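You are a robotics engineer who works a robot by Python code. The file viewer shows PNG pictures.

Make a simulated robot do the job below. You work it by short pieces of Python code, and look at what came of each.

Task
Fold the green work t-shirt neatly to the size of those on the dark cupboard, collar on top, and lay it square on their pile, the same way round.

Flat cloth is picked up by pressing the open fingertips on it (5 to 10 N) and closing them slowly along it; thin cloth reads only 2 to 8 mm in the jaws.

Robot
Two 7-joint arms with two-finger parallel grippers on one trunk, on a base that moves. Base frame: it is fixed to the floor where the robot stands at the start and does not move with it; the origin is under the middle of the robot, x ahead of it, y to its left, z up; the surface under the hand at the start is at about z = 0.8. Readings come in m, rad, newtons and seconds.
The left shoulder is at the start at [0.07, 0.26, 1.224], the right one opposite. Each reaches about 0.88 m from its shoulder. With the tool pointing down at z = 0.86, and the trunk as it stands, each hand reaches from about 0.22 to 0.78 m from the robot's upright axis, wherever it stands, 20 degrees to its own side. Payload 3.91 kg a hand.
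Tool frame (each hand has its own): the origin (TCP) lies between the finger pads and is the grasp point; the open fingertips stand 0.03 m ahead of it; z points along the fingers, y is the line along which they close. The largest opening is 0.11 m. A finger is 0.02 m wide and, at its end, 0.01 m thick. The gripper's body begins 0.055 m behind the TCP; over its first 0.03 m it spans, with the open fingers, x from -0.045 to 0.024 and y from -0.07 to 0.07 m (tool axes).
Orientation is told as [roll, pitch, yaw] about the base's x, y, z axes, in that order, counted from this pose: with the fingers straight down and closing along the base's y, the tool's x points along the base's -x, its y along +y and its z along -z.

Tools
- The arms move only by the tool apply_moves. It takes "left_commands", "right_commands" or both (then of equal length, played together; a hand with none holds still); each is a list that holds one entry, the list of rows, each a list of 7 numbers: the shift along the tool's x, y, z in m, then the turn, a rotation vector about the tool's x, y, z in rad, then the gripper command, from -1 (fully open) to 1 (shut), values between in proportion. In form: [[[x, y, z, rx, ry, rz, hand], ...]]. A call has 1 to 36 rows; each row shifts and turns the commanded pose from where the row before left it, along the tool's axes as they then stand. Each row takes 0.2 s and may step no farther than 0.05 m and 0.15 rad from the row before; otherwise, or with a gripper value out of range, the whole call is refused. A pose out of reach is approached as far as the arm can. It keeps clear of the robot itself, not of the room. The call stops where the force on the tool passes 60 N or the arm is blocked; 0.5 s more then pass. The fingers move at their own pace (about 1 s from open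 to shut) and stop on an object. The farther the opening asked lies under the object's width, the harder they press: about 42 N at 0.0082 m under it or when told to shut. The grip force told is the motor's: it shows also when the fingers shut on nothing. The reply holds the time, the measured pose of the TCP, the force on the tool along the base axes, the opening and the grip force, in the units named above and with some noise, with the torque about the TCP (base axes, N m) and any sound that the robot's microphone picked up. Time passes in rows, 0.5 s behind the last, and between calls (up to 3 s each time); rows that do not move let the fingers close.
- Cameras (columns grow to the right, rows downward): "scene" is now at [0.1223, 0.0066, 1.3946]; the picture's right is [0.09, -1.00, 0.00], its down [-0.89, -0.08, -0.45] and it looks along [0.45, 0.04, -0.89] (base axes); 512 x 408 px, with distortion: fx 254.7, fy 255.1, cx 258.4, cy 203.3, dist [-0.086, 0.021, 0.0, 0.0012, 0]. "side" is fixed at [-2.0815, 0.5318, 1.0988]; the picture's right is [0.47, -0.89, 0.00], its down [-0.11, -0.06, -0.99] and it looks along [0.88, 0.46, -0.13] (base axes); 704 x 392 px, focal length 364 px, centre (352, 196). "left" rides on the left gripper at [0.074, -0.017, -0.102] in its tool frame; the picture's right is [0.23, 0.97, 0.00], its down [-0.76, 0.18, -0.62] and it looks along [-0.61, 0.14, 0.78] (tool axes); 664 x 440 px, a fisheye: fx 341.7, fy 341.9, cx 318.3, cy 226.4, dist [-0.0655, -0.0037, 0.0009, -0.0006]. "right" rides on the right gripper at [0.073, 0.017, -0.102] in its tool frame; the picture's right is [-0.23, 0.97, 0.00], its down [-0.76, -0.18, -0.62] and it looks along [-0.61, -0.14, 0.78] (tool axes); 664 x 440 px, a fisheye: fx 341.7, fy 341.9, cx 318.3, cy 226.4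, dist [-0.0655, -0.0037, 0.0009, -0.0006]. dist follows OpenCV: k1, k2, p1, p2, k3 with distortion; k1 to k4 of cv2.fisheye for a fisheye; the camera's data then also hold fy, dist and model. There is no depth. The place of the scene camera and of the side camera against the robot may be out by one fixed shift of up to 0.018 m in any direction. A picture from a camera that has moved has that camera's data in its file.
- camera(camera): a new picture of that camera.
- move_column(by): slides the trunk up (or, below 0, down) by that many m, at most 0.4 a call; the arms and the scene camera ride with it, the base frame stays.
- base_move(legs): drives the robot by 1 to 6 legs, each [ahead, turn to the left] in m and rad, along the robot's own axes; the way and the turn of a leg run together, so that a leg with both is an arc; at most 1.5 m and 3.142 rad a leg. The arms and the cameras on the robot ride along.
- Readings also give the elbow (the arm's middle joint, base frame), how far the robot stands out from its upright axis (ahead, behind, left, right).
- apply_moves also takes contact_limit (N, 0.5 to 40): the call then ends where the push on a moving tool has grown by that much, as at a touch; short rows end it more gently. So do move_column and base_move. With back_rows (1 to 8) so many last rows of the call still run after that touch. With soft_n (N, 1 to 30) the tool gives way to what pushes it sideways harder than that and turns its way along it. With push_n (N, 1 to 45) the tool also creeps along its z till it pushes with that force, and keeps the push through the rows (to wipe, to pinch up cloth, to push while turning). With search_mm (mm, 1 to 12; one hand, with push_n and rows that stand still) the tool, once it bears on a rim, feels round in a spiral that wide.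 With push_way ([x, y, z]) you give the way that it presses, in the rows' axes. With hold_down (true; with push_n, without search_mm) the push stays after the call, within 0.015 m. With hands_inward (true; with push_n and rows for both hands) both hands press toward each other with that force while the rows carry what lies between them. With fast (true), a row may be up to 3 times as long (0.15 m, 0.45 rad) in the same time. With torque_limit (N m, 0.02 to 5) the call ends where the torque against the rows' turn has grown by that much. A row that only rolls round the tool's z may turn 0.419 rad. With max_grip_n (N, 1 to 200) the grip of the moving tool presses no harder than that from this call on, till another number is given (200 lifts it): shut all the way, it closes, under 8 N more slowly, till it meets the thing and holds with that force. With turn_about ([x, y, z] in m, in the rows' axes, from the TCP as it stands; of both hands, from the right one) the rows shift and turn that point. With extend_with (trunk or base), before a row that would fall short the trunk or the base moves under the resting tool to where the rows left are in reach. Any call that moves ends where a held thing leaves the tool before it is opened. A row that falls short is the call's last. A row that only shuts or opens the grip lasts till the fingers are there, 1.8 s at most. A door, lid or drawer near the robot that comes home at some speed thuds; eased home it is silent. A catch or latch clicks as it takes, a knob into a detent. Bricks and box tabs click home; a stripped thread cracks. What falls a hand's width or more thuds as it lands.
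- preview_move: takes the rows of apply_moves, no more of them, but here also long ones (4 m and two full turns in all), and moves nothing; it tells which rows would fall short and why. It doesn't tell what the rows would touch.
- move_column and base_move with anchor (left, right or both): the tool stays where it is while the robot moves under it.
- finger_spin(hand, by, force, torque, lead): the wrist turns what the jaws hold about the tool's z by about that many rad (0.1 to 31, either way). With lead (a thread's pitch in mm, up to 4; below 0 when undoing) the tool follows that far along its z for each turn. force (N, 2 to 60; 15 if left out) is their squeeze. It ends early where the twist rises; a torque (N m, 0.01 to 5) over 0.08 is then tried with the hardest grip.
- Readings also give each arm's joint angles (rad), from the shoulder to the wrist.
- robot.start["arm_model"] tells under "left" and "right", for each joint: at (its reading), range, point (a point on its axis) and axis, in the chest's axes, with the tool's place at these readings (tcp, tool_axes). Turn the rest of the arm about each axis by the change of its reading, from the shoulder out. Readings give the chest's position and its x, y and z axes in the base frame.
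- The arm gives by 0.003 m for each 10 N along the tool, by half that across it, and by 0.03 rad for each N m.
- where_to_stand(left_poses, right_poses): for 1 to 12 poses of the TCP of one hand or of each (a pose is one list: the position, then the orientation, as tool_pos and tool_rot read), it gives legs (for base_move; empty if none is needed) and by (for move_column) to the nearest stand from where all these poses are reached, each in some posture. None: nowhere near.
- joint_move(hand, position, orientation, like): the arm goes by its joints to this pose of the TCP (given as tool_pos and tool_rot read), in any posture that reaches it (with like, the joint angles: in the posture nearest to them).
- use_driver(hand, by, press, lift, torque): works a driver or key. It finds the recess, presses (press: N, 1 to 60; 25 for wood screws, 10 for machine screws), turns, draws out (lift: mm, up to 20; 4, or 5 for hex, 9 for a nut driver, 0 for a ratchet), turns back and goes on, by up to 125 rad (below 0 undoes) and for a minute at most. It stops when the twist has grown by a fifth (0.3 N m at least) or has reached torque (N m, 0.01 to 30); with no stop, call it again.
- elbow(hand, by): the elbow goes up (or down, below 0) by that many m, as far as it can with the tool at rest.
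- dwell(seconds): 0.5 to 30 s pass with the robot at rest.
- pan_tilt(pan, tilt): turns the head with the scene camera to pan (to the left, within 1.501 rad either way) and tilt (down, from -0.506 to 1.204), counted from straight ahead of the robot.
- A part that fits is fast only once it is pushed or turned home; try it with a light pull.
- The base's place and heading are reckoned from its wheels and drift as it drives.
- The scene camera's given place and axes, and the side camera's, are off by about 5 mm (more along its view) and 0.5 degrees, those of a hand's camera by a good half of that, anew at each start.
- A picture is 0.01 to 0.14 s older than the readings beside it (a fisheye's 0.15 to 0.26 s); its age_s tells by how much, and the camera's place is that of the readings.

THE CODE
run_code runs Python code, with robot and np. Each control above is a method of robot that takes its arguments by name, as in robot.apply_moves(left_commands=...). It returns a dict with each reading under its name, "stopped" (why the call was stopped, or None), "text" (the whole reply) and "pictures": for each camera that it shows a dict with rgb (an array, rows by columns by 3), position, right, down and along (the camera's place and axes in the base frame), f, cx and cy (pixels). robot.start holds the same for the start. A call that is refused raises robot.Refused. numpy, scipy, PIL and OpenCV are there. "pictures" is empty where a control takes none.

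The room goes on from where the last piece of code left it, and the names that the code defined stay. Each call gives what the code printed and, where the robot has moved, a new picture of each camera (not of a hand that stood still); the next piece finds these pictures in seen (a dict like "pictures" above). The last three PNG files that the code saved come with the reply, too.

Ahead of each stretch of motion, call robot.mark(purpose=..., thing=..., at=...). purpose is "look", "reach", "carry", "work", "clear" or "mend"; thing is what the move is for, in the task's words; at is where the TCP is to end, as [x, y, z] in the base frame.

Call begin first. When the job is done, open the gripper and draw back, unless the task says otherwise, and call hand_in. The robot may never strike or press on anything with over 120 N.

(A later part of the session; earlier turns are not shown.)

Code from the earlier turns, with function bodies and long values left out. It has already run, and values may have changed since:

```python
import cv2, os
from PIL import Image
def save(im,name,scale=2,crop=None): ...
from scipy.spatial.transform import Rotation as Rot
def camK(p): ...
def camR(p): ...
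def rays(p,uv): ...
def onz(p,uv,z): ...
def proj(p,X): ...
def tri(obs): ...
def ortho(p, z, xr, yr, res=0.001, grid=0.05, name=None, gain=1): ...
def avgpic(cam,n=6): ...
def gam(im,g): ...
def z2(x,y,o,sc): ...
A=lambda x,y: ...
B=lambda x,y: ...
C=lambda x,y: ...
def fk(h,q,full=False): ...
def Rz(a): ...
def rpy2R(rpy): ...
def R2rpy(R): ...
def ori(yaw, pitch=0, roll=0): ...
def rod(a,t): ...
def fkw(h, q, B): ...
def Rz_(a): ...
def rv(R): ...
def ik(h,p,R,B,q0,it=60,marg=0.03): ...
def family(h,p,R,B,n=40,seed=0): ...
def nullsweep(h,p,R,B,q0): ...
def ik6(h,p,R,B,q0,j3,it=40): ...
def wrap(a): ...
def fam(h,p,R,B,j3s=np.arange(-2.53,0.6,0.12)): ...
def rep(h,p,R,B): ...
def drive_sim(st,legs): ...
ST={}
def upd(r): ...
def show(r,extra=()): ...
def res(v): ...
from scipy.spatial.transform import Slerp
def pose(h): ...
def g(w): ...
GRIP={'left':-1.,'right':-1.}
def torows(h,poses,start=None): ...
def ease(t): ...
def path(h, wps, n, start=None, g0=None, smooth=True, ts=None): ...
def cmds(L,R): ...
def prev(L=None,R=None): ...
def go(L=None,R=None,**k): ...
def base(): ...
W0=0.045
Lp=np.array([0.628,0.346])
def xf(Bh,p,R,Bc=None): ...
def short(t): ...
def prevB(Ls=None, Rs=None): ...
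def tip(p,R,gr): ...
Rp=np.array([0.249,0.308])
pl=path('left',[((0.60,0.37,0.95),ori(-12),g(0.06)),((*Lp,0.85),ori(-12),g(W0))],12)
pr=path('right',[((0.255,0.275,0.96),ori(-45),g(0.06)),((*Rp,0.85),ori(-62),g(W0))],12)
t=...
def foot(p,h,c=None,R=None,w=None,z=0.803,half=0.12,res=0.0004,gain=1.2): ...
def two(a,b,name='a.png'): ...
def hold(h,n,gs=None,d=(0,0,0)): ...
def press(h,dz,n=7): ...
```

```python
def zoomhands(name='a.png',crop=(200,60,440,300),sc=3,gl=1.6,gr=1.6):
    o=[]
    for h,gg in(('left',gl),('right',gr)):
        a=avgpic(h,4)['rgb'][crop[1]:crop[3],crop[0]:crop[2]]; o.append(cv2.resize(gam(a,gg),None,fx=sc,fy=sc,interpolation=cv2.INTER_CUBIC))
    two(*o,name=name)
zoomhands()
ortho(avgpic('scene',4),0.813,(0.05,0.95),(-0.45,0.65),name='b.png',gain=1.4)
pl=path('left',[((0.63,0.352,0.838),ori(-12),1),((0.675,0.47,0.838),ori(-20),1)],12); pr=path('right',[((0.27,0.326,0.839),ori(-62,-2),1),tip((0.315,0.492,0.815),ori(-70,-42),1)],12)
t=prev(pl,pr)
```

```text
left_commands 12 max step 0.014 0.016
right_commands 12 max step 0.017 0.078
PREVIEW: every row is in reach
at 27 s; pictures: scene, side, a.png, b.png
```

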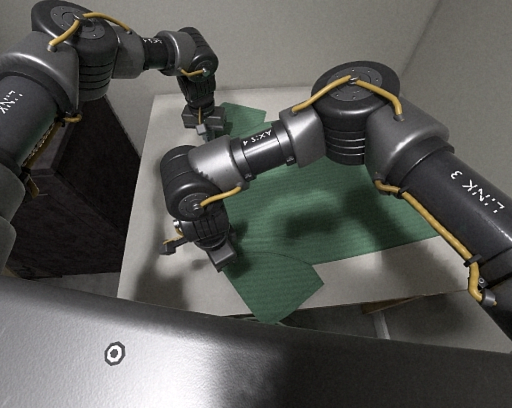

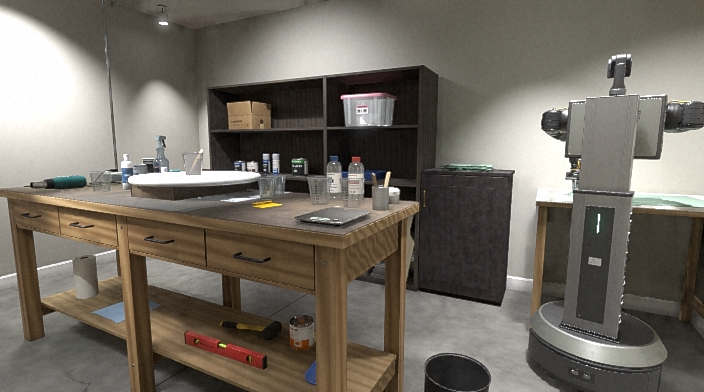

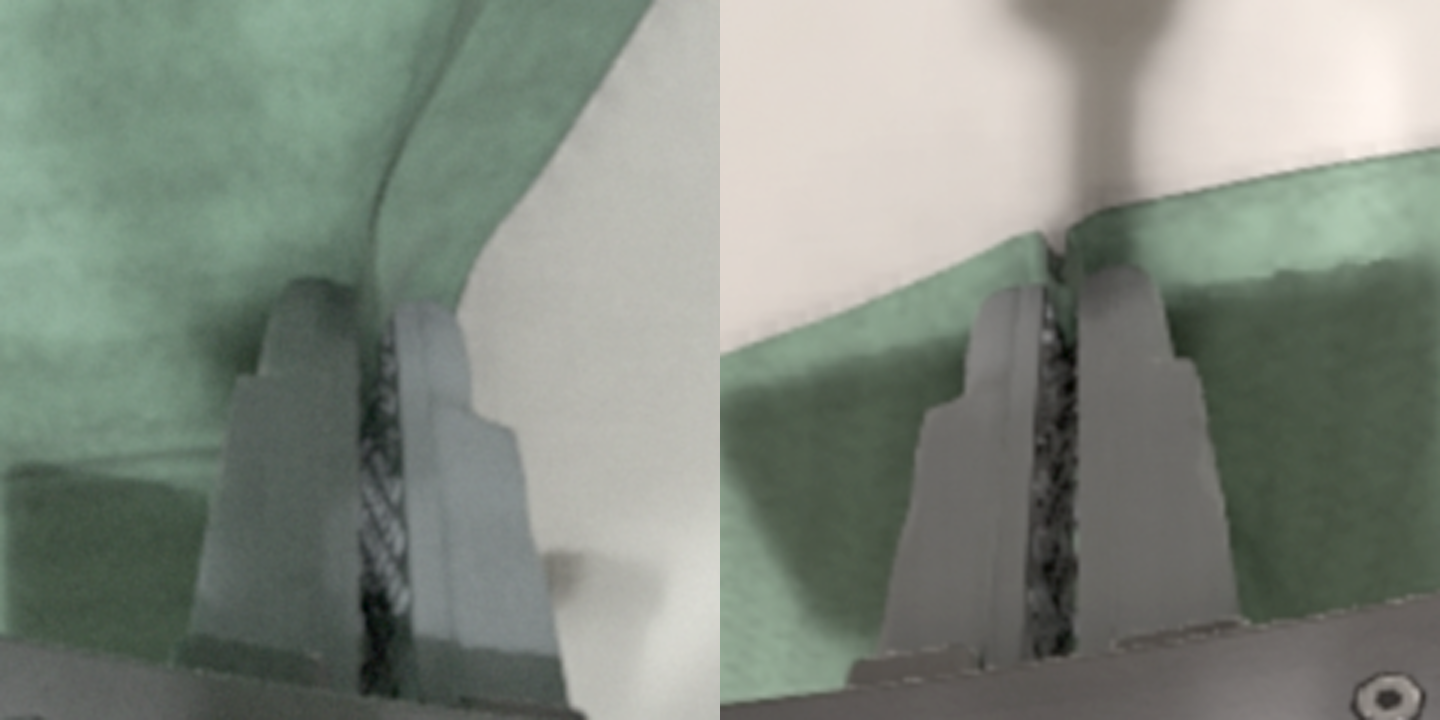

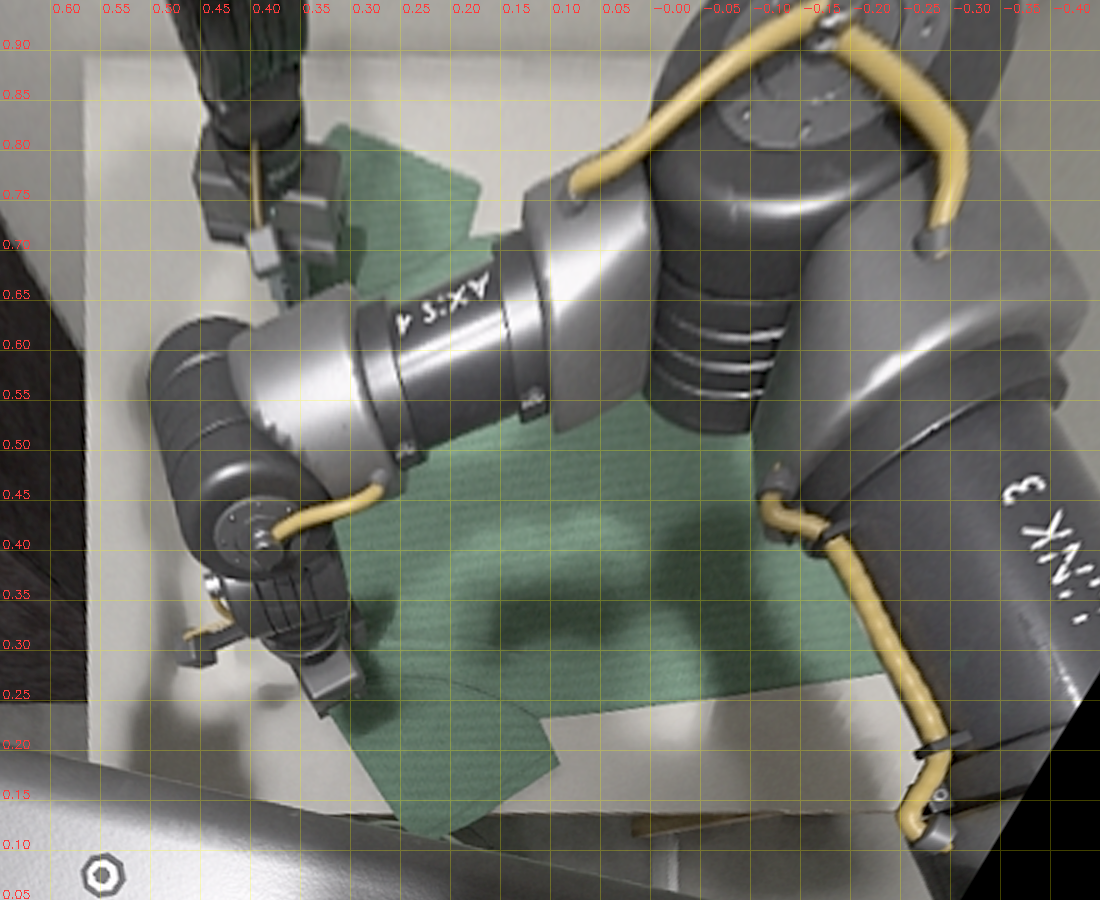

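```python
robot.mark(purpose='work',thing='the green t-shirt (slide it clear of the wall)',at=[0.675,0.47,0.838])
pl=path('left',[((0.63,0.352,0.838),ori(-12),1),((0.675,0.47,0.838),ori(-20),1)],15); pr=path('right',[((0.27,0.326,0.839),ori(-62,-2),1),tip((0.315,0.492,0.815),ori(-70,-42),1)],15)
r=go(pl,pr)
ortho(avgpic('scene',4),0.813,(0.05,0.95),(-0.45,0.65),name='b.png',gain=1.4)
```

```text
left_commands 15 max step 0.011 0.013
right_commands 15 max step 0.014 0.063
time_s: 30.8
left_tool_pos: [0.6764, 0.4708, 0.8345]
left_tool_rot: [0.0, 0.009, -0.347]
left_wrist_force: [-0.2, -0.9, 0.3]
left_gripper_width: 0.0033
left_finger_force: 42.3
left_joint angles: [1.51, 0.326, -2.236, 0.677, -1.059, 0.476, 1.946]
left_elbow: [0.451, 0.517, 1.182]
right_tool_pos: [0.3243, 0.4727, 0.8353]
right_tool_rot: [-0.002, 0.737, -1.225]
right_wrist_force: [0.3, -0.7, 0.3]
right_gripper_width: 0.0033
right_finger_force: 42.1
right_joint angles: [1.168, -0.379, -1.74, 1.136, -0.817, 0.133, -2.258]
right_elbow: [0.298, 0.091, 1.086]
left joints allow a turn about the tool's z of: [5.236, -1.571]
right joints allow a turn about the tool's z of: [0.524, -0.873]
robot x, y, heading: [-0.0553, 0.2646, -0.223]
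stands out: [0.72, 0.28, 0.44, 0.33]
chest position: [-0.0526, 0.2658, 1.2239]
stops so far: 1
at 31 s; pictures: scene, right, left, side, b.png
```

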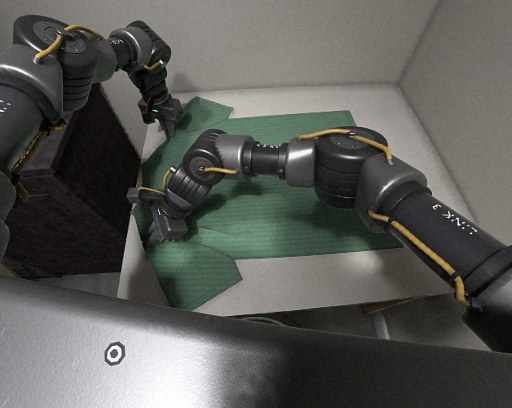

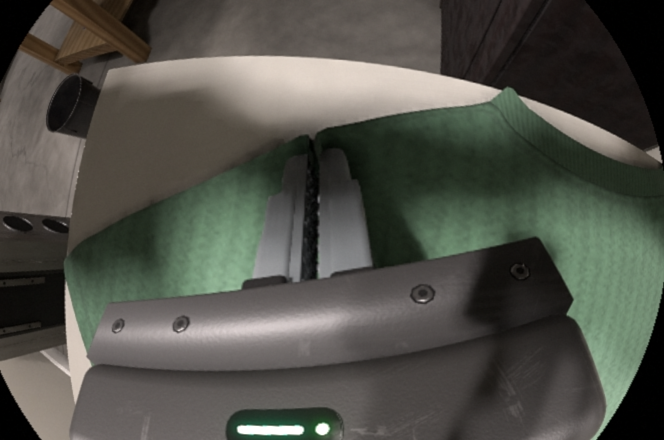

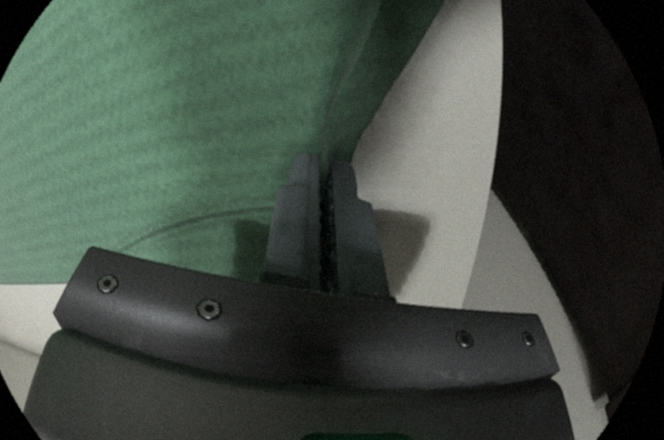

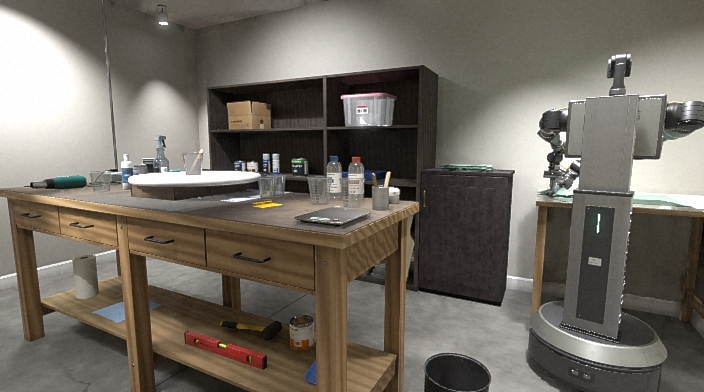

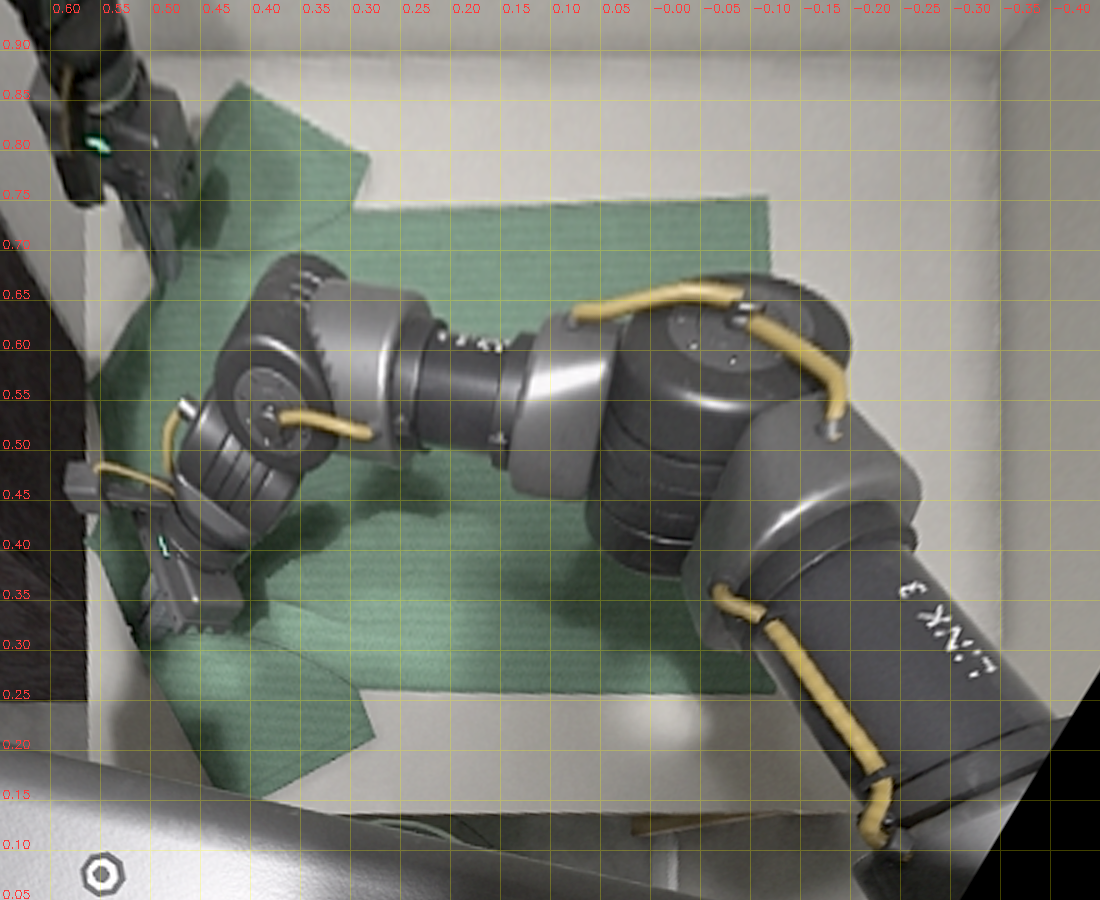

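```python
robot.mark(purpose='clear',thing='the green t-shirt (shoulders)',at=[0.58,0.47,0.97])
pL,RL=pose('left'); pR,RR=pose('right'); w=0.05
l=[(pL+RL[:,1]*0.022*k/4,RL,g(0.003+(w-0.003)*min(1,k/3))) for k in(1,2,3,4,4)]
rr=[(pR-RR[:,1]*0.022*k/4,RR,g(0.003+(w-0.003)*min(1,k/3))) for k in(1,2,3,4,4)]
l+=path('left',[(l[-1][0]+[-0.005,0,0.05],RL,g(w)),((0.55,0.50,0.98),ori(-70),g(0.035))],12,start=l[-1][:2],g0=g(w))
rr+=path('right',[(rr[-1][0]+[0,-0.02,0.05],ori(-70,-38),g(w)),((0.36,0.12,0.99),ori(-85,0),g(0.035))],12,start=rr[-1][:2],g0=g(w))
def simpath(h,poses,B,q0,start):
    q=np.array(q0,float); p,R=start; out=[]
    for P,RR_,_ in poses:
        n=int(max(1,np.ceil(max(np.linalg.norm(P-p)/0.02,Rot.from_matrix(R.T@RR_).magnitude()/0.08)))); sl=Slerp([0,1],Rot.from_matrix([R,RR_]))
        for k in range(1,n+1): q,e,pts=ik(h,p+(np.array(P)-p)*k/n,sl(k/n).as_matrix(),B,q,it=25,marg=0.0)
        out.append((q.copy(),e,pts)); p,R=np.array(P),RR_
    return out
for h,pp in(('left',l),('right',rr)):
    o=simpath(h,pp,base(),ST[h+'_joint angles'],pose(h)); print(h,np.round(o[-1][0],2),o[-1][1],o[-1][2][3],'min y',min(x[2][3][1] for x in o))
t=prev(l,rr)
if 'every row' in t:
    r=go(l,rr)
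    ortho(avgpic('scene',4),0.813,(0.05,0.95),(-0.45,0.65),name='b.png',gain=1.4)
```

```text
left [ 1.98  0.72 -2.22  1.71 -1.17  0.25  1.51] 6.515292399711238e-07 [0.4    0.6677 1.3259] min y 0.5147403946232638
right [ 1.72  0.15 -1.65  1.94 -1.47  0.12 -1.66] 2.812711897665651e-05 [ 0.3181 -0.111   1.2775] min y -0.11098270141895539
left_commands 17 max step 0.022 0.108
right_commands 17 max step 0.044 0.085
PREVIEW: every row is in reach
left_commands 17 max step 0.022 0.108
right_commands 17 max step 0.044 0.085
time_s: 34.9
left_tool_pos: [0.5491, 0.5004, 0.9795]
left_tool_rot: [0.01, 0.002, -1.23]
left_wrist_force: [-0.2, 0.0, 0.1]
left_gripper_width: 0.034
left_finger_force: 0.2
left_joint angles: [1.939, 0.754, -2.128, 1.721, -1.237, 0.208, 1.497]
left_elbow: [0.401, 0.674, 1.313]
right_tool_pos: [0.3592, 0.1196, 0.9889]
right_tool_rot: [-0.004, 0.004, -1.482]
right_wrist_force: [0.1, -0.3, 0.1]
right_gripper_width: 0.034
right_finger_force: 0.1
right_joint angles: [1.869, 0.124, -1.855, 1.965, -1.227, 0.183, -1.627]
right_elbow: [0.309, -0.102, 1.326]
left joints allow a turn about the tool's z of: [4.538, -1.571]
right joints allow a turn about the tool's z of: [4.538, -1.396]
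robot x, y, heading: [-0.0553, 0.2646, -0.223]
stands out: [0.59, 0.28, 0.58, 0.35]
chest position: [-0.0525, 0.266, 1.2228]
stops so far: 1
at 35 s; pictures: scene, right, left, side, b.png
```

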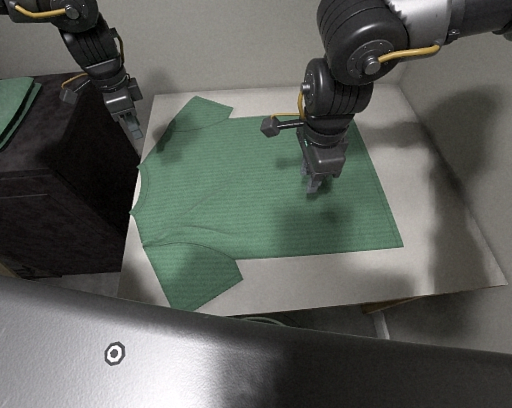

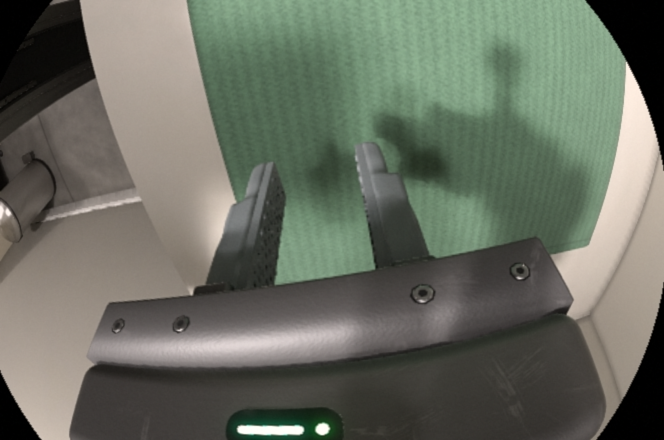

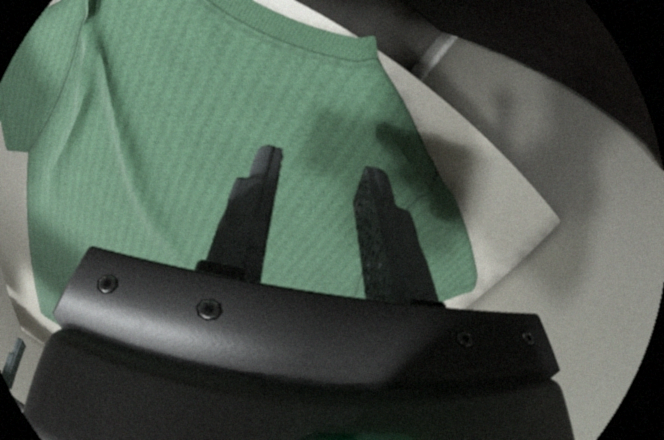

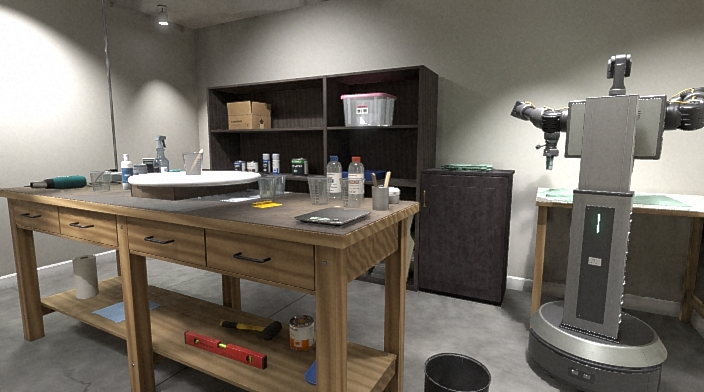

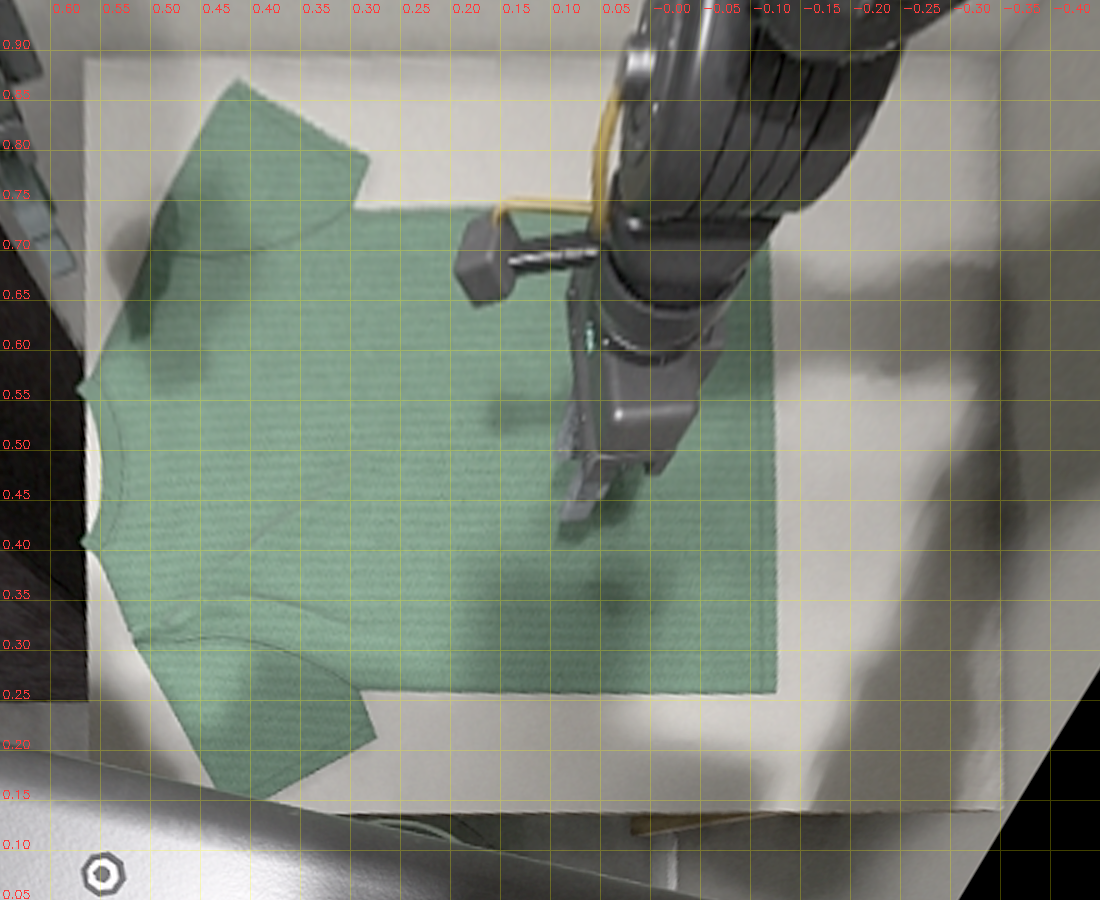

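```python
def tp(p,R): return np.array(p,float)-0.03*R[:,2]
def simB(h,S):
    Bc=base(); poses=[(*xf(B_,p,R),0) for B_,p,R in S]
    o=simpath(h,poses,Bc,ST[h+'_joint angles'],pose(h))
    el=[xf(Bc,x[2][3],np.eye(3),Bc=B_)[0] for x,(B_,_,_) in zip(o,S)]
    return o,np.array(el)
def nearS(B1,B2,roll):
    Rs=[(B1,(0.28,-0.09,0.90),ori(-88)),(B1,(0.28,-0.095,0.832),ori(-88)),(B1,(0.297,-0.095,0.832),ori(-88)),(B1,(0.37,-0.095,0.905),ori(-88)),(B2,(0.37,-0.095,0.905),ori(-88)),(B2,tp((0.44,-0.09,0.825),ori(-88,0,roll)),ori(-88,0,roll))]
    Ls=[(B1,(0.18,0.41,0.90),ori(-88)),(B1,(0.17,0.405,0.832),ori(-88)),(B1,(0.175,0.395,0.89),ori(-88)),(B1,(0.36,0.40,1.02),ori(-88)),(B2,(0.36,0.40,1.02),ori(-88)),(B2,tp((0.55,0.41,0.83),ori(-88,0,roll)),ori(-88,0,roll))]
    return Ls,Rs
b=base()
for d in(0.06,0.11,0.16):
  for dh in(0,0.15):
    for zc in(1.2228,1.30,1.37):
        B1=(b[0]-d*np.cos(b[2]+dh/2),b[1]-d*np.sin(b[2]+dh/2),b[2]+dh,zc)
        Ls,Rs=nearS(B1,B1,-12)
        o,el=simB('right',Rs)
        print(np.round(B1,3),'elbow y',np.round(el[:,1].min(),3),prevB(Ls,Rs)[:330])
```

```text
[-0.111  0.279 -0.223  1.223] elbow y -0.265 left hand would fall short: row 1, 2, 3, 4 (row 1: joint 4 at its end; short by 0.092 m and 0.087 rad; another posture of the arm reaches the last pose)
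[-0.111  0.279 -0.223  1.3  ] elbow y -0.256 every row is in reach
[-0.111  0.279 -0.223  1.37 ] elbow y -0.242 left hand would fall short: row 6 (row 6: joint 3 at its end; short by 0.009 m and 0.0 rad; another posture of the arm reaches the last pose) // right hand would fall short: row 6 (row 6: joint 3 at its end; short by 0.015 m and 0.035 rad; another posture of the arm reaches the last pose)
[-0.112  0.275 -0.073  1.223] elbow y -0.281 left hand would fall short: row 1, 6 (row 1: joint 3, 4 at its end; short by 0.035 m and 0.052 rad; another posture of the arm reaches the last pose)
[-0.112  0.275 -0.073  1.3  ] elbow y -0.271 left hand would fall short: row 6 (row 6: joint 3 at its end; short by 0.024 m and 0.017 rad; another posture of the arm reaches the last pose)
[-0.112  0.275 -0.073  1.37 ] elbow y -0.257 left hand would fall short: row 6 (row 6: joint 3 at its end; short by 0.043 m and 0.035 rad; the last pose is in reach with the trunk moved by -0.05 m)
[-0.16   0.29  -0.223  1.223] elbow y -0.237 left hand would fall short: row 1, 6 (row 1: joint 3, 4 at its end; short by 0.008 m and 0.0 rad; another posture of the arm reaches the last pose) // right hand would fall short: row 6 (row 6: joint 3 at its end; short by 0.019 m and 0.052 rad; another posture of the arm reaches the last pose)
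[-0.16   0.29  -0.223  1.3  ] elbow y -0.227 left hand would fall short: row 6 (row 6: joint 3 at its end; short by 0.032 m and 0.035 rad; another posture of the arm reaches the last pose) // right hand would fall short: row 6 (row 6: joint 3 at its end; short by 0.03 m and 0.07 rad; the last pose is in reach with the trunk moved by -0.05 m)
[-0.16   0.29  -0.223  1.37 ] elbow y -0.212 left hand would fall short: row 6 (row 6: joint 3 at its end; short by 0.05 m and 0.035 rad; the last pose is in reach with the trunk moved by -0.1 m) // right hand would fall short: row 6 (row 6: joint 3 at its end; short by 0.045 m and 0.105 rad; the last pose is in reach with the trunk moved by -0.1 m)
[-0.161  0.282 -0.073  1.223] elbow y -0.258 left hand would fall short: row 6 (row 6: joint 3 at its end; short by 0.057 m and 0.052 rad; the last pose is in reach with the trunk moved by -0.05 m)
[-0.161  0.282 -0.073  1.3  ] elbow y -0.248 left hand would fall short: row 6 (row 6: joint 3 at its end; short by 0.068 m and 0.052 rad; the last pose is in reach with the trunk moved by -0.15 m) // right hand would fall short: row 6 (row 6: joint 3 at its end; short by 0.005 m and 0.017 rad; another posture of the arm reaches the last pose)
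[-0.161  0.282 -0.073  1.37 ] elbow y -0.232 left hand would fall short: row 6 (row 6: joint 3 at its end; short by 0.086 m and 0.07 rad; the last pose is in reach with the trunk moved by -0.2 m) // right hand would fall short: row 6 (row 6: joint 3 at its end; short by 0.02 m and 0.052 rad; another posture of the arm reaches the last pose)
[-0.209  0.301 -0.223  1.223] elbow y -0.203 left hand would fall short: row 6 (row 6: joint 3 at its end; short by 0.065 m and 0.052 rad; the last pose is in reach with the trunk moved by -0.15 m) // right hand would fall short: row 6 (row 6: joint 3 at its end; short by 0.052 m and 0.122 rad; no clear posture reaches the last pose from here; it does with the base 0.1 m a
[-0.209  0.301 -0.223  1.3  ] elbow y -0.192 left hand would fall short: row 6 (row 6: joint 3 at its end; short by 0.076 m and 0.07 rad; the last pose is in reach with the trunk moved by -0.2 m) // right hand would fall short: row 6 (row 6: joint 3 at its end; short by 0.062 m and 0.14 rad; no clear posture reaches the last pose from here; it does with the base 0.1 m ahea
[-0.209  0.301 -0.223  1.37 ] elbow y -0.174 left hand would fall short: row 6 (row 6: joint 3 at its end; short by 0.093 m and 0.07 rad; the last pose is in reach with the trunk moved by -0.3 m) // right hand would fall short: row 6 (row 6: joint 3 at its end; short by 0.076 m and 0.175 rad; no clear posture reaches the last pose from here; it does with the base 0.1 m ahe
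[-0.211  0.29  -0.073  1.223] elbow y -0.23 left hand would fall short: row 6 (row 6: joint 3 at its end; short by 0.106 m and 0.087 rad; no clear posture reaches the last pose from here; it does with the base 0.2 m ahead and 0.0 to the left) // right hand would fall short: row 6 (row 6: joint 3 at its end; short by 0.026 m and 0.052 rad; another posture of the arm reache
[-0.211  0.29  -0.073  1.3  ] elbow y -0.219 left hand would fall short: row 6 (row 6: joint 3 at its end; short by 0.115 m and 0.087 rad; no clear posture reaches the last pose from here; it does with the base 0.1 m ahead and 0.0 to the left and the trunk moved by -0.15) // right hand would fall short: row 6 (row 6: joint 3 at its end; short by 0.036 m and 0.087 rad; the 
[-0.211  0.29  -0.073  1.37 ] elbow y -0.202 left hand would fall short: row 6 (row 6: joint 3 at its end; short by 0.129 m and 0.105 rad; no clear posture reaches the last pose from here; it does with the base 0.2 m ahead and 0.0 to the left) // right hand would fall short: row 6 (row 6: joint 3 at its end; short by 0.05 m and 0.122 rad; the last pose is in reach with the
at 35 s; pictures: scene, side
```

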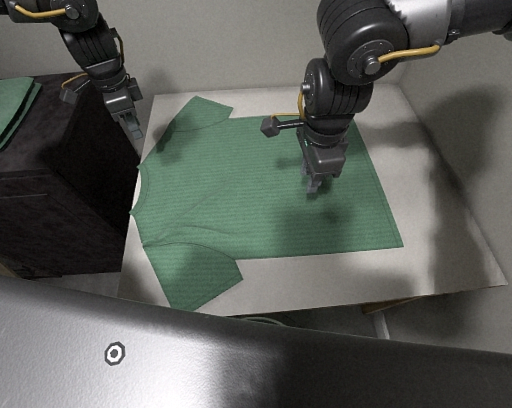

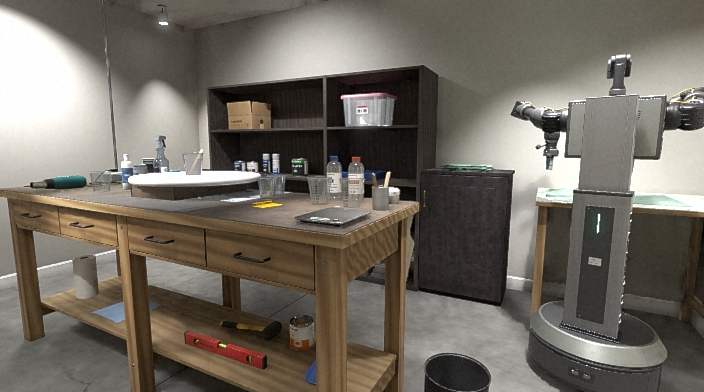

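```python
def Bd(d,zc,dh=0):
    b=base(); return (b[0]+d*np.cos(b[2]+dh/2),b[1]+d*np.sin(b[2]+dh/2),b[2]+dh,zc)
for d1,d2,zc,roll in[(-0.11,0,1.28,-25),(-0.11,-0.02,1.28,-20),(-0.11,0,1.30,-25),(-0.11,0.0,1.26,-25),(-0.11,0.03,1.28,-30)]:
    Ls,Rs=nearS(Bd(d1,zc),Bd(d2,zc),roll)
    B2=Bd(d2,zc); Ls.append((B2,tp((0.59,0.41,0.87),ori(-88,0,-10)),ori(-88,0,-10))); Rs.append((B2,tp((0.48,-0.09,0.87),ori(-88,0,-10)),ori(-88,0,-10)))
    o,el=simB('right',Rs); print(d1,d2,zc,roll,'elbow y',np.round(el[:,1],3),prevB(Ls,Rs)[:330])
    o,el=simB('left',Ls); print(np.round([x[0] for x in o],2)[[1,4,5]])
```

```text
-0.11 0 1.28 -25 elbow y [-0.23  -0.22  -0.211 -0.176 -0.254 -0.046 -0.136] every row is in reach
[[ 1.37  0.35 -2.2   2.27 -1.12 -0.59  2.1 ]
 [ 1.89  0.57 -2.01  2.42 -1.2  -0.01  2.05]
 [ 1.46  0.17 -2.45  0.72 -1.13  0.9   0.87]]
-0.11 -0.02 1.28 -20 elbow y [-0.23  -0.22  -0.211 -0.176 -0.243 -0.055 -0.102] every row is in reach
[[ 1.37  0.35 -2.2   2.27 -1.12 -0.59  2.1 ]
 [ 1.89  0.57 -2.01  2.34 -1.2   0.01  1.97]
 [ 1.47  0.19 -2.39  0.75 -1.1   0.79  0.9 ]]
-0.11 0 1.3 -25 elbow y [-0.227 -0.215 -0.205 -0.172 -0.251 -0.056 -0.127] right hand would fall short: row 6 (row 6: joint 3 at its end; short by 0.005 m and 0.017 rad; another posture of the arm reaches the last pose)
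[[ 1.32  0.36 -2.21  2.21 -1.08 -0.61  2.03]
 [ 1.84  0.56 -2.03  2.4  -1.19 -0.07  2.03]
 [ 1.41  0.14 -2.49  0.64 -1.09  0.94  0.86]]
-0.11 0.0 1.26 -25 elbow y [-0.233 -0.225 -0.215 -0.179 -0.257 -0.054 -0.14 ] every row is in reach
[[ 1.41  0.34 -2.19  2.32 -1.15 -0.56  2.16]
 [ 1.94  0.57 -1.98  2.43 -1.21  0.05  2.06]
 [ 1.51  0.19 -2.42  0.79 -1.16  0.87  0.88]]
-0.11 0.03 1.28 -30 elbow y [-0.23  -0.22  -0.211 -0.176 -0.269 -0.05  -0.176] every row is in reach
[[ 1.37  0.35 -2.2   2.27 -1.12 -0.59  2.1 ]
 [ 2.11  0.4  -2.37  2.51 -0.84 -0.11  2.12]
 [ 1.52  0.2  -2.57  0.92 -0.94  0.97  1.05]]
at 35 s; pictures: scene, side
```

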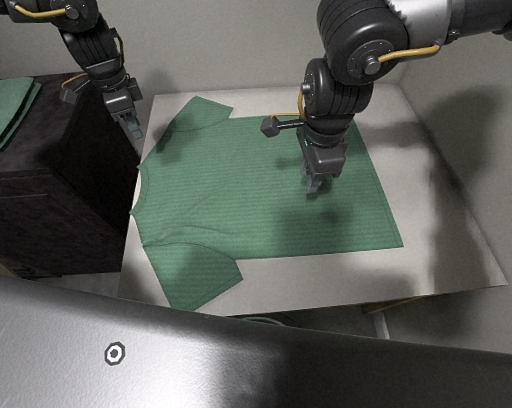

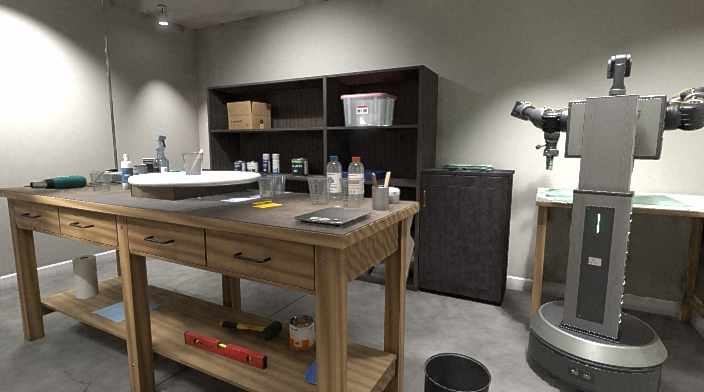

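```python
robot.mark(purpose='reach',thing='the green t-shirt (near sleeve and hem corner)',at=[0.17,0.405,0.83])
r=upd(robot.base_move(legs=[[-0.11,0]])); print(r['stopped'])
r=show(robot.move_column(by=0.055))
P5=avgpic('scene',4)
ortho(P5,0.813,(0.05,0.95),(-0.45,0.65),name='b.png',gain=1.4)
```

```text
None
time_s: 37.8
left_tool_pos: [0.4406, 0.5252, 1.0335]
left_tool_rot: [0.009, 0.003, -1.227]
left_wrist_force: [0.2, -0.6, 0.2]
left_gripper_width: 0.034
left_finger_force: 0.1
left_joint angles: [1.934, 0.752, -2.126, 1.717, -1.237, 0.206, 1.496]
left_elbow: [0.292, 0.699, 1.368]
right_tool_pos: [0.2507, 0.145, 1.0432]
right_tool_rot: [0.0, 0.002, -1.48]
right_wrist_force: [0.5, -0.2, 0.0]
right_gripper_width: 0.034
right_finger_force: 0.0
right_joint angles: [1.866, 0.12, -1.854, 1.969, -1.229, 0.175, -1.623]
right_elbow: [0.201, -0.077, 1.38]
robot x, y, heading: [-0.1619, 0.2906, -0.225]
stands out: [0.6, 0.28, 0.58, 0.35]
chest position: [-0.1611, 0.2901, 1.2782]
stops so far: 1
at 38 s; pictures: scene, right, left, side, b.png
```

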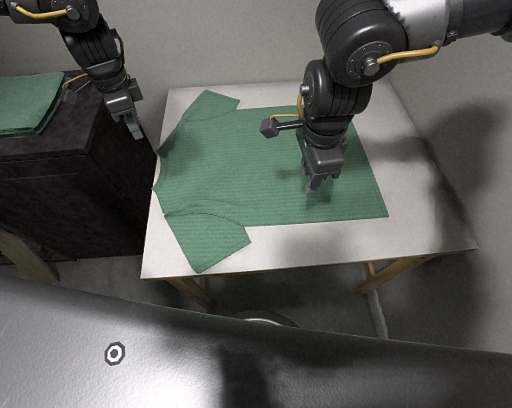

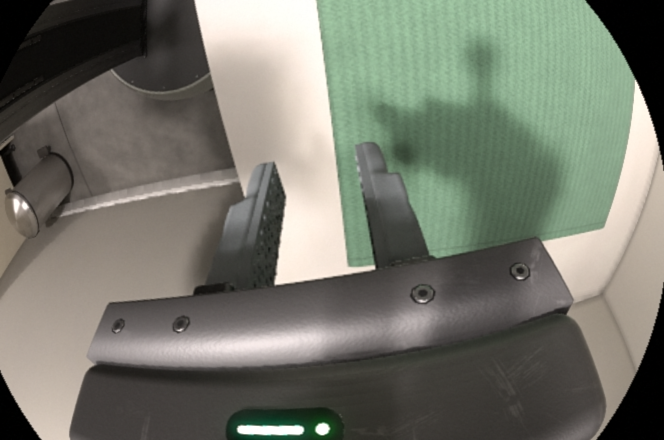

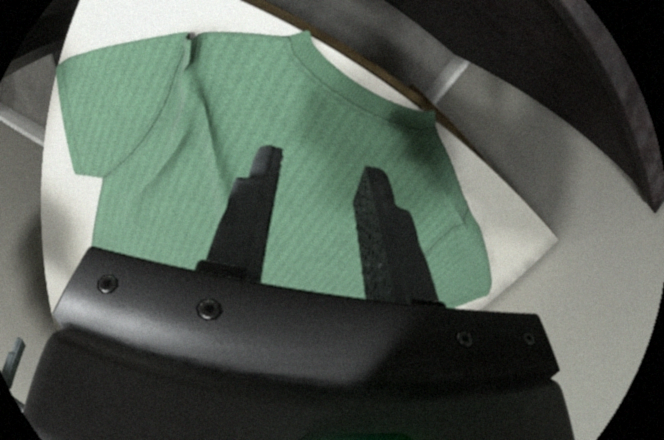

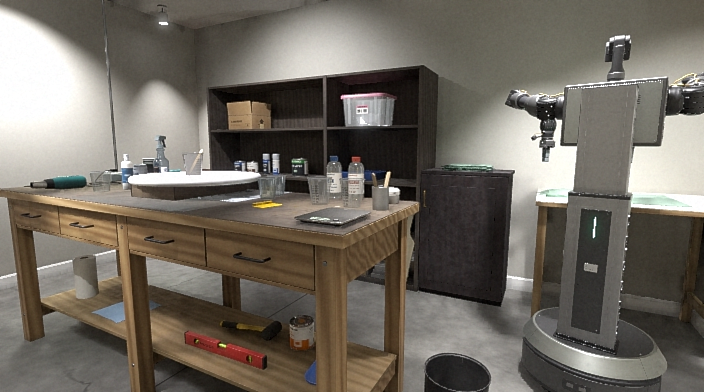

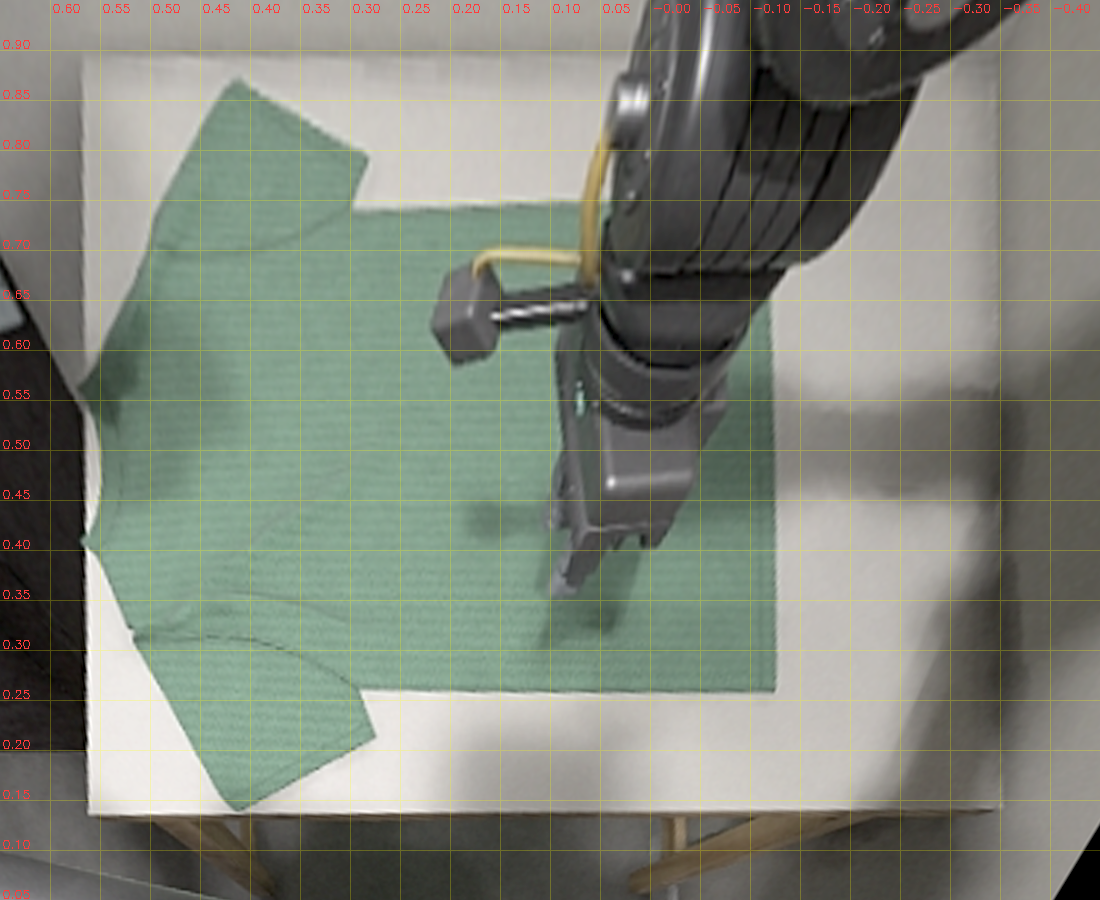

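```python
W=0.036
l=path('left',[((0.25,0.44,0.95),ori(-84),g(W)),((0.177,0.402,0.85),ori(-90),g(W))],14)
rr=path('right',[((0.272,-0.04,0.95),ori(-88),g(W)),((0.283,-0.103,0.85),ori(-89),g(W))],14)
o=simpath('right',rr,base(),ST['right_joint angles'],pose('right')); print('elbow y',min(x[2][3][1] for x in o))
t=prev(l,rr)
if 'every row' in t:
    r=go(l,rr)
    two(foot(avgpic('left',3),'left'),foot(avgpic('right',3),'right'))
```

```text
elbow y -0.22718306430623184
left_commands 14 max step 0.031 0.034
right_commands 14 max step 0.028 0.008
PREVIEW: every row is in reach
left_commands 14 max step 0.031 0.034
right_commands 14 max step 0.028 0.008
time_s: 41.1
left_tool_pos: [0.1759, 0.402, 0.8509]
left_tool_rot: [0.002, 0.003, -1.567]
left_wrist_force: [-0.2, -0.5, -0.1]
left_gripper_width: 0.034
left_finger_force: 0.2
left_joint angles: [1.422, 0.349, -2.182, 2.306, -1.145, -0.536, 2.112]
left_elbow: [0.337, 0.551, 1.207]
right_tool_pos: [0.283, -0.1039, 0.8503]
right_tool_rot: [-0.003, 0.003, -1.552]
right_wrist_force: [0.5, -0.4, 0.2]
right_gripper_width: 0.034
right_finger_force: 0.1
right_joint angles: [1.538, 0.555, -2.154, 1.59, -0.97, -0.035, -2.354]
right_elbow: [0.134, -0.227, 1.25]
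left joints allow a turn about the tool's z of: [5.061, -0.873]
right joints allow a turn about the tool's z of: [5.585, -0.698]
robot x, y, heading: [-0.1619, 0.2906, -0.225]
stands out: [0.58, 0.28, 0.44, 0.52]
chest position: [-0.162, 0.2899, 1.278]
stops so far: 1
at 41 s; pictures: scene, right, left, side, a.png
```

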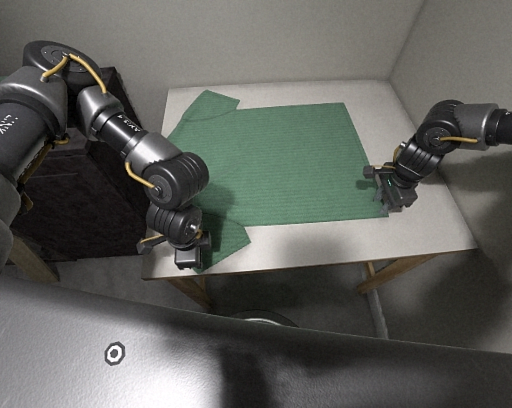

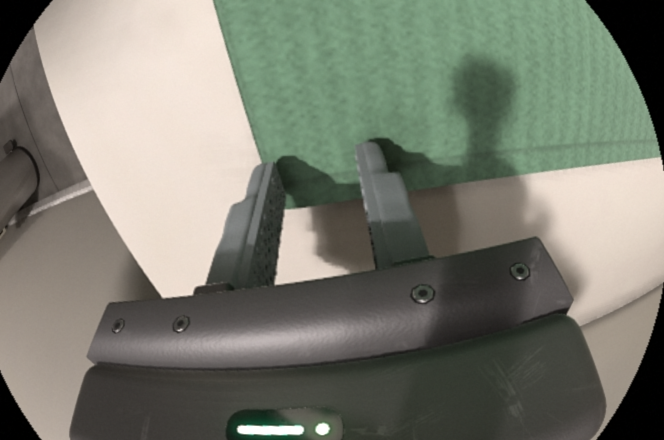

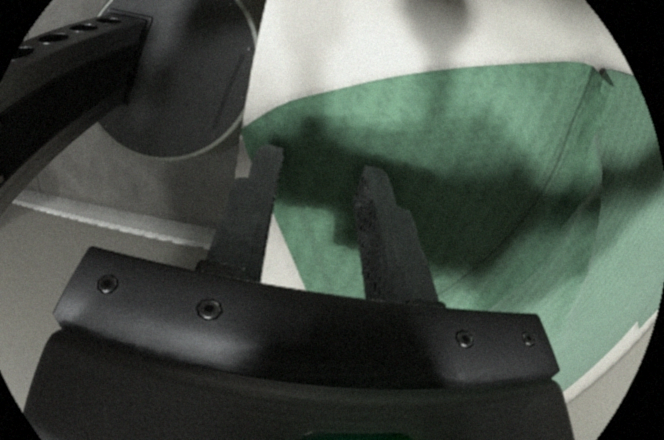

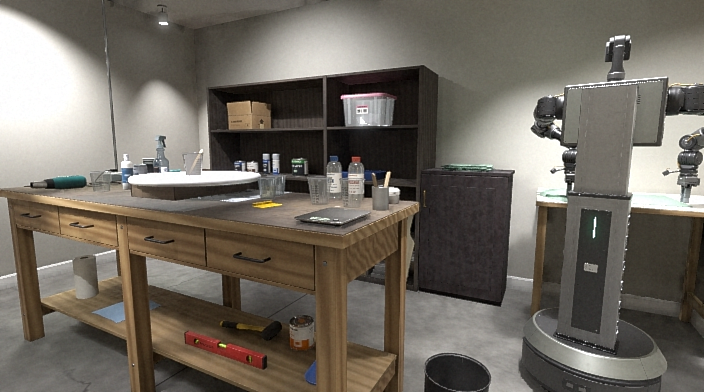

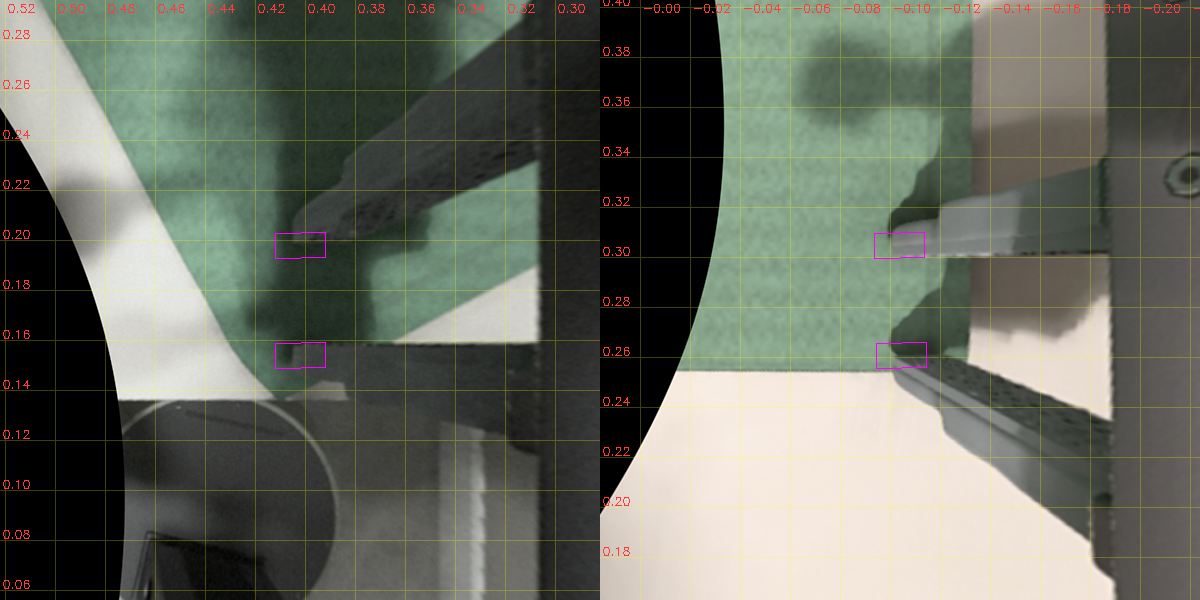

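```python
def pinch(dL,dR,sL,sR,dz=-0.012,F=7,n=7):
    # d: xy correction on the way down; s: xy shift of the TCP while the jaws close
    def down(h,d):
        if d is None: return None
        p,R=pose(h); return [(p+np.r_[d,dz]*min(1,(i+1)/2),R,GRIP[h]) for i in range(7)]
    r=upd(robot.apply_moves(**cmds(down('left',dL),down('right',dR)),push_n=F))
    hs=[h for h,d in(('left',dL),('right',dR)) if d is not None]
    print([(h,ST[h+'_tool_pos'],ST[h+'_wrist_force']) for h in hs],r['stopped'])
    if min(ST[h+'_wrist_force'][2] for h in hs)<0.55*F: print('no press yet'); return
    def cl(h,sh):
        if h not in hs: return None
        p,R=pose(h); gs=np.r_[np.linspace(GRIP[h],1,n+1)[1:],1,1]
        return [(p+np.r_[sh,0]*min(1,(i+0.5)/n),R,float(gs[i])) for i in range(n+2)]
    return go(cl('left',sL),cl('right',sR),push_n=F)
r=pinch((-0.001,0.003),(-0.002,-0.006),(0,0),(0.015,0))
zoomhands()
```

```text
left_commands 7 max step 0.006 0.0
right_commands 7 max step 0.007 0.0
[('left', [0.1751, 0.4052, 0.8324], [1.4, -0.4, 6.4]), ('right', [0.2811, -0.1096, 0.8324], [-0.2, -1.1, 7.3])] None
left_commands 9 max step 0.0 0.0
right_commands 9 max step 0.002 0.0
time_s: 44.8
left_tool_pos: [0.1747, 0.4051, 0.8324]
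left_tool_rot: [0.002, -0.005, -1.573]
left_wrist_force: [-0.5, -0.1, 6.6]
left_gripper_width: 0.0052
left_finger_force: 5.6
left_joint angles: [1.372, 0.375, -2.187, 2.26, -1.117, -0.572, 2.033]
left_elbow: [0.332, 0.561, 1.189]
right_tool_pos: [0.2948, -0.1094, 0.8325]
right_tool_rot: [0.007, 0.003, -1.552]
right_wrist_force: [-1.7, 0.0, 6.7]
right_gripper_width: 0.0037
right_finger_force: 41.8
right_joint angles: [1.499, 0.531, -2.159, 1.499, -0.937, -0.021, -2.407]
right_elbow: [0.139, -0.22, 1.236]
left joints allow a turn about the tool's z of: [5.061, -0.873]
right joints allow a turn about the tool's z of: [5.585, -0.698]
robot x, y, heading: [-0.1619, 0.2906, -0.225]
stands out: [0.59, 0.28, 0.45, 0.51]
chest position: [-0.163, 0.2902, 1.278]
stops so far: 1
at 45 s; pictures: scene, right, left, side, a.png
```

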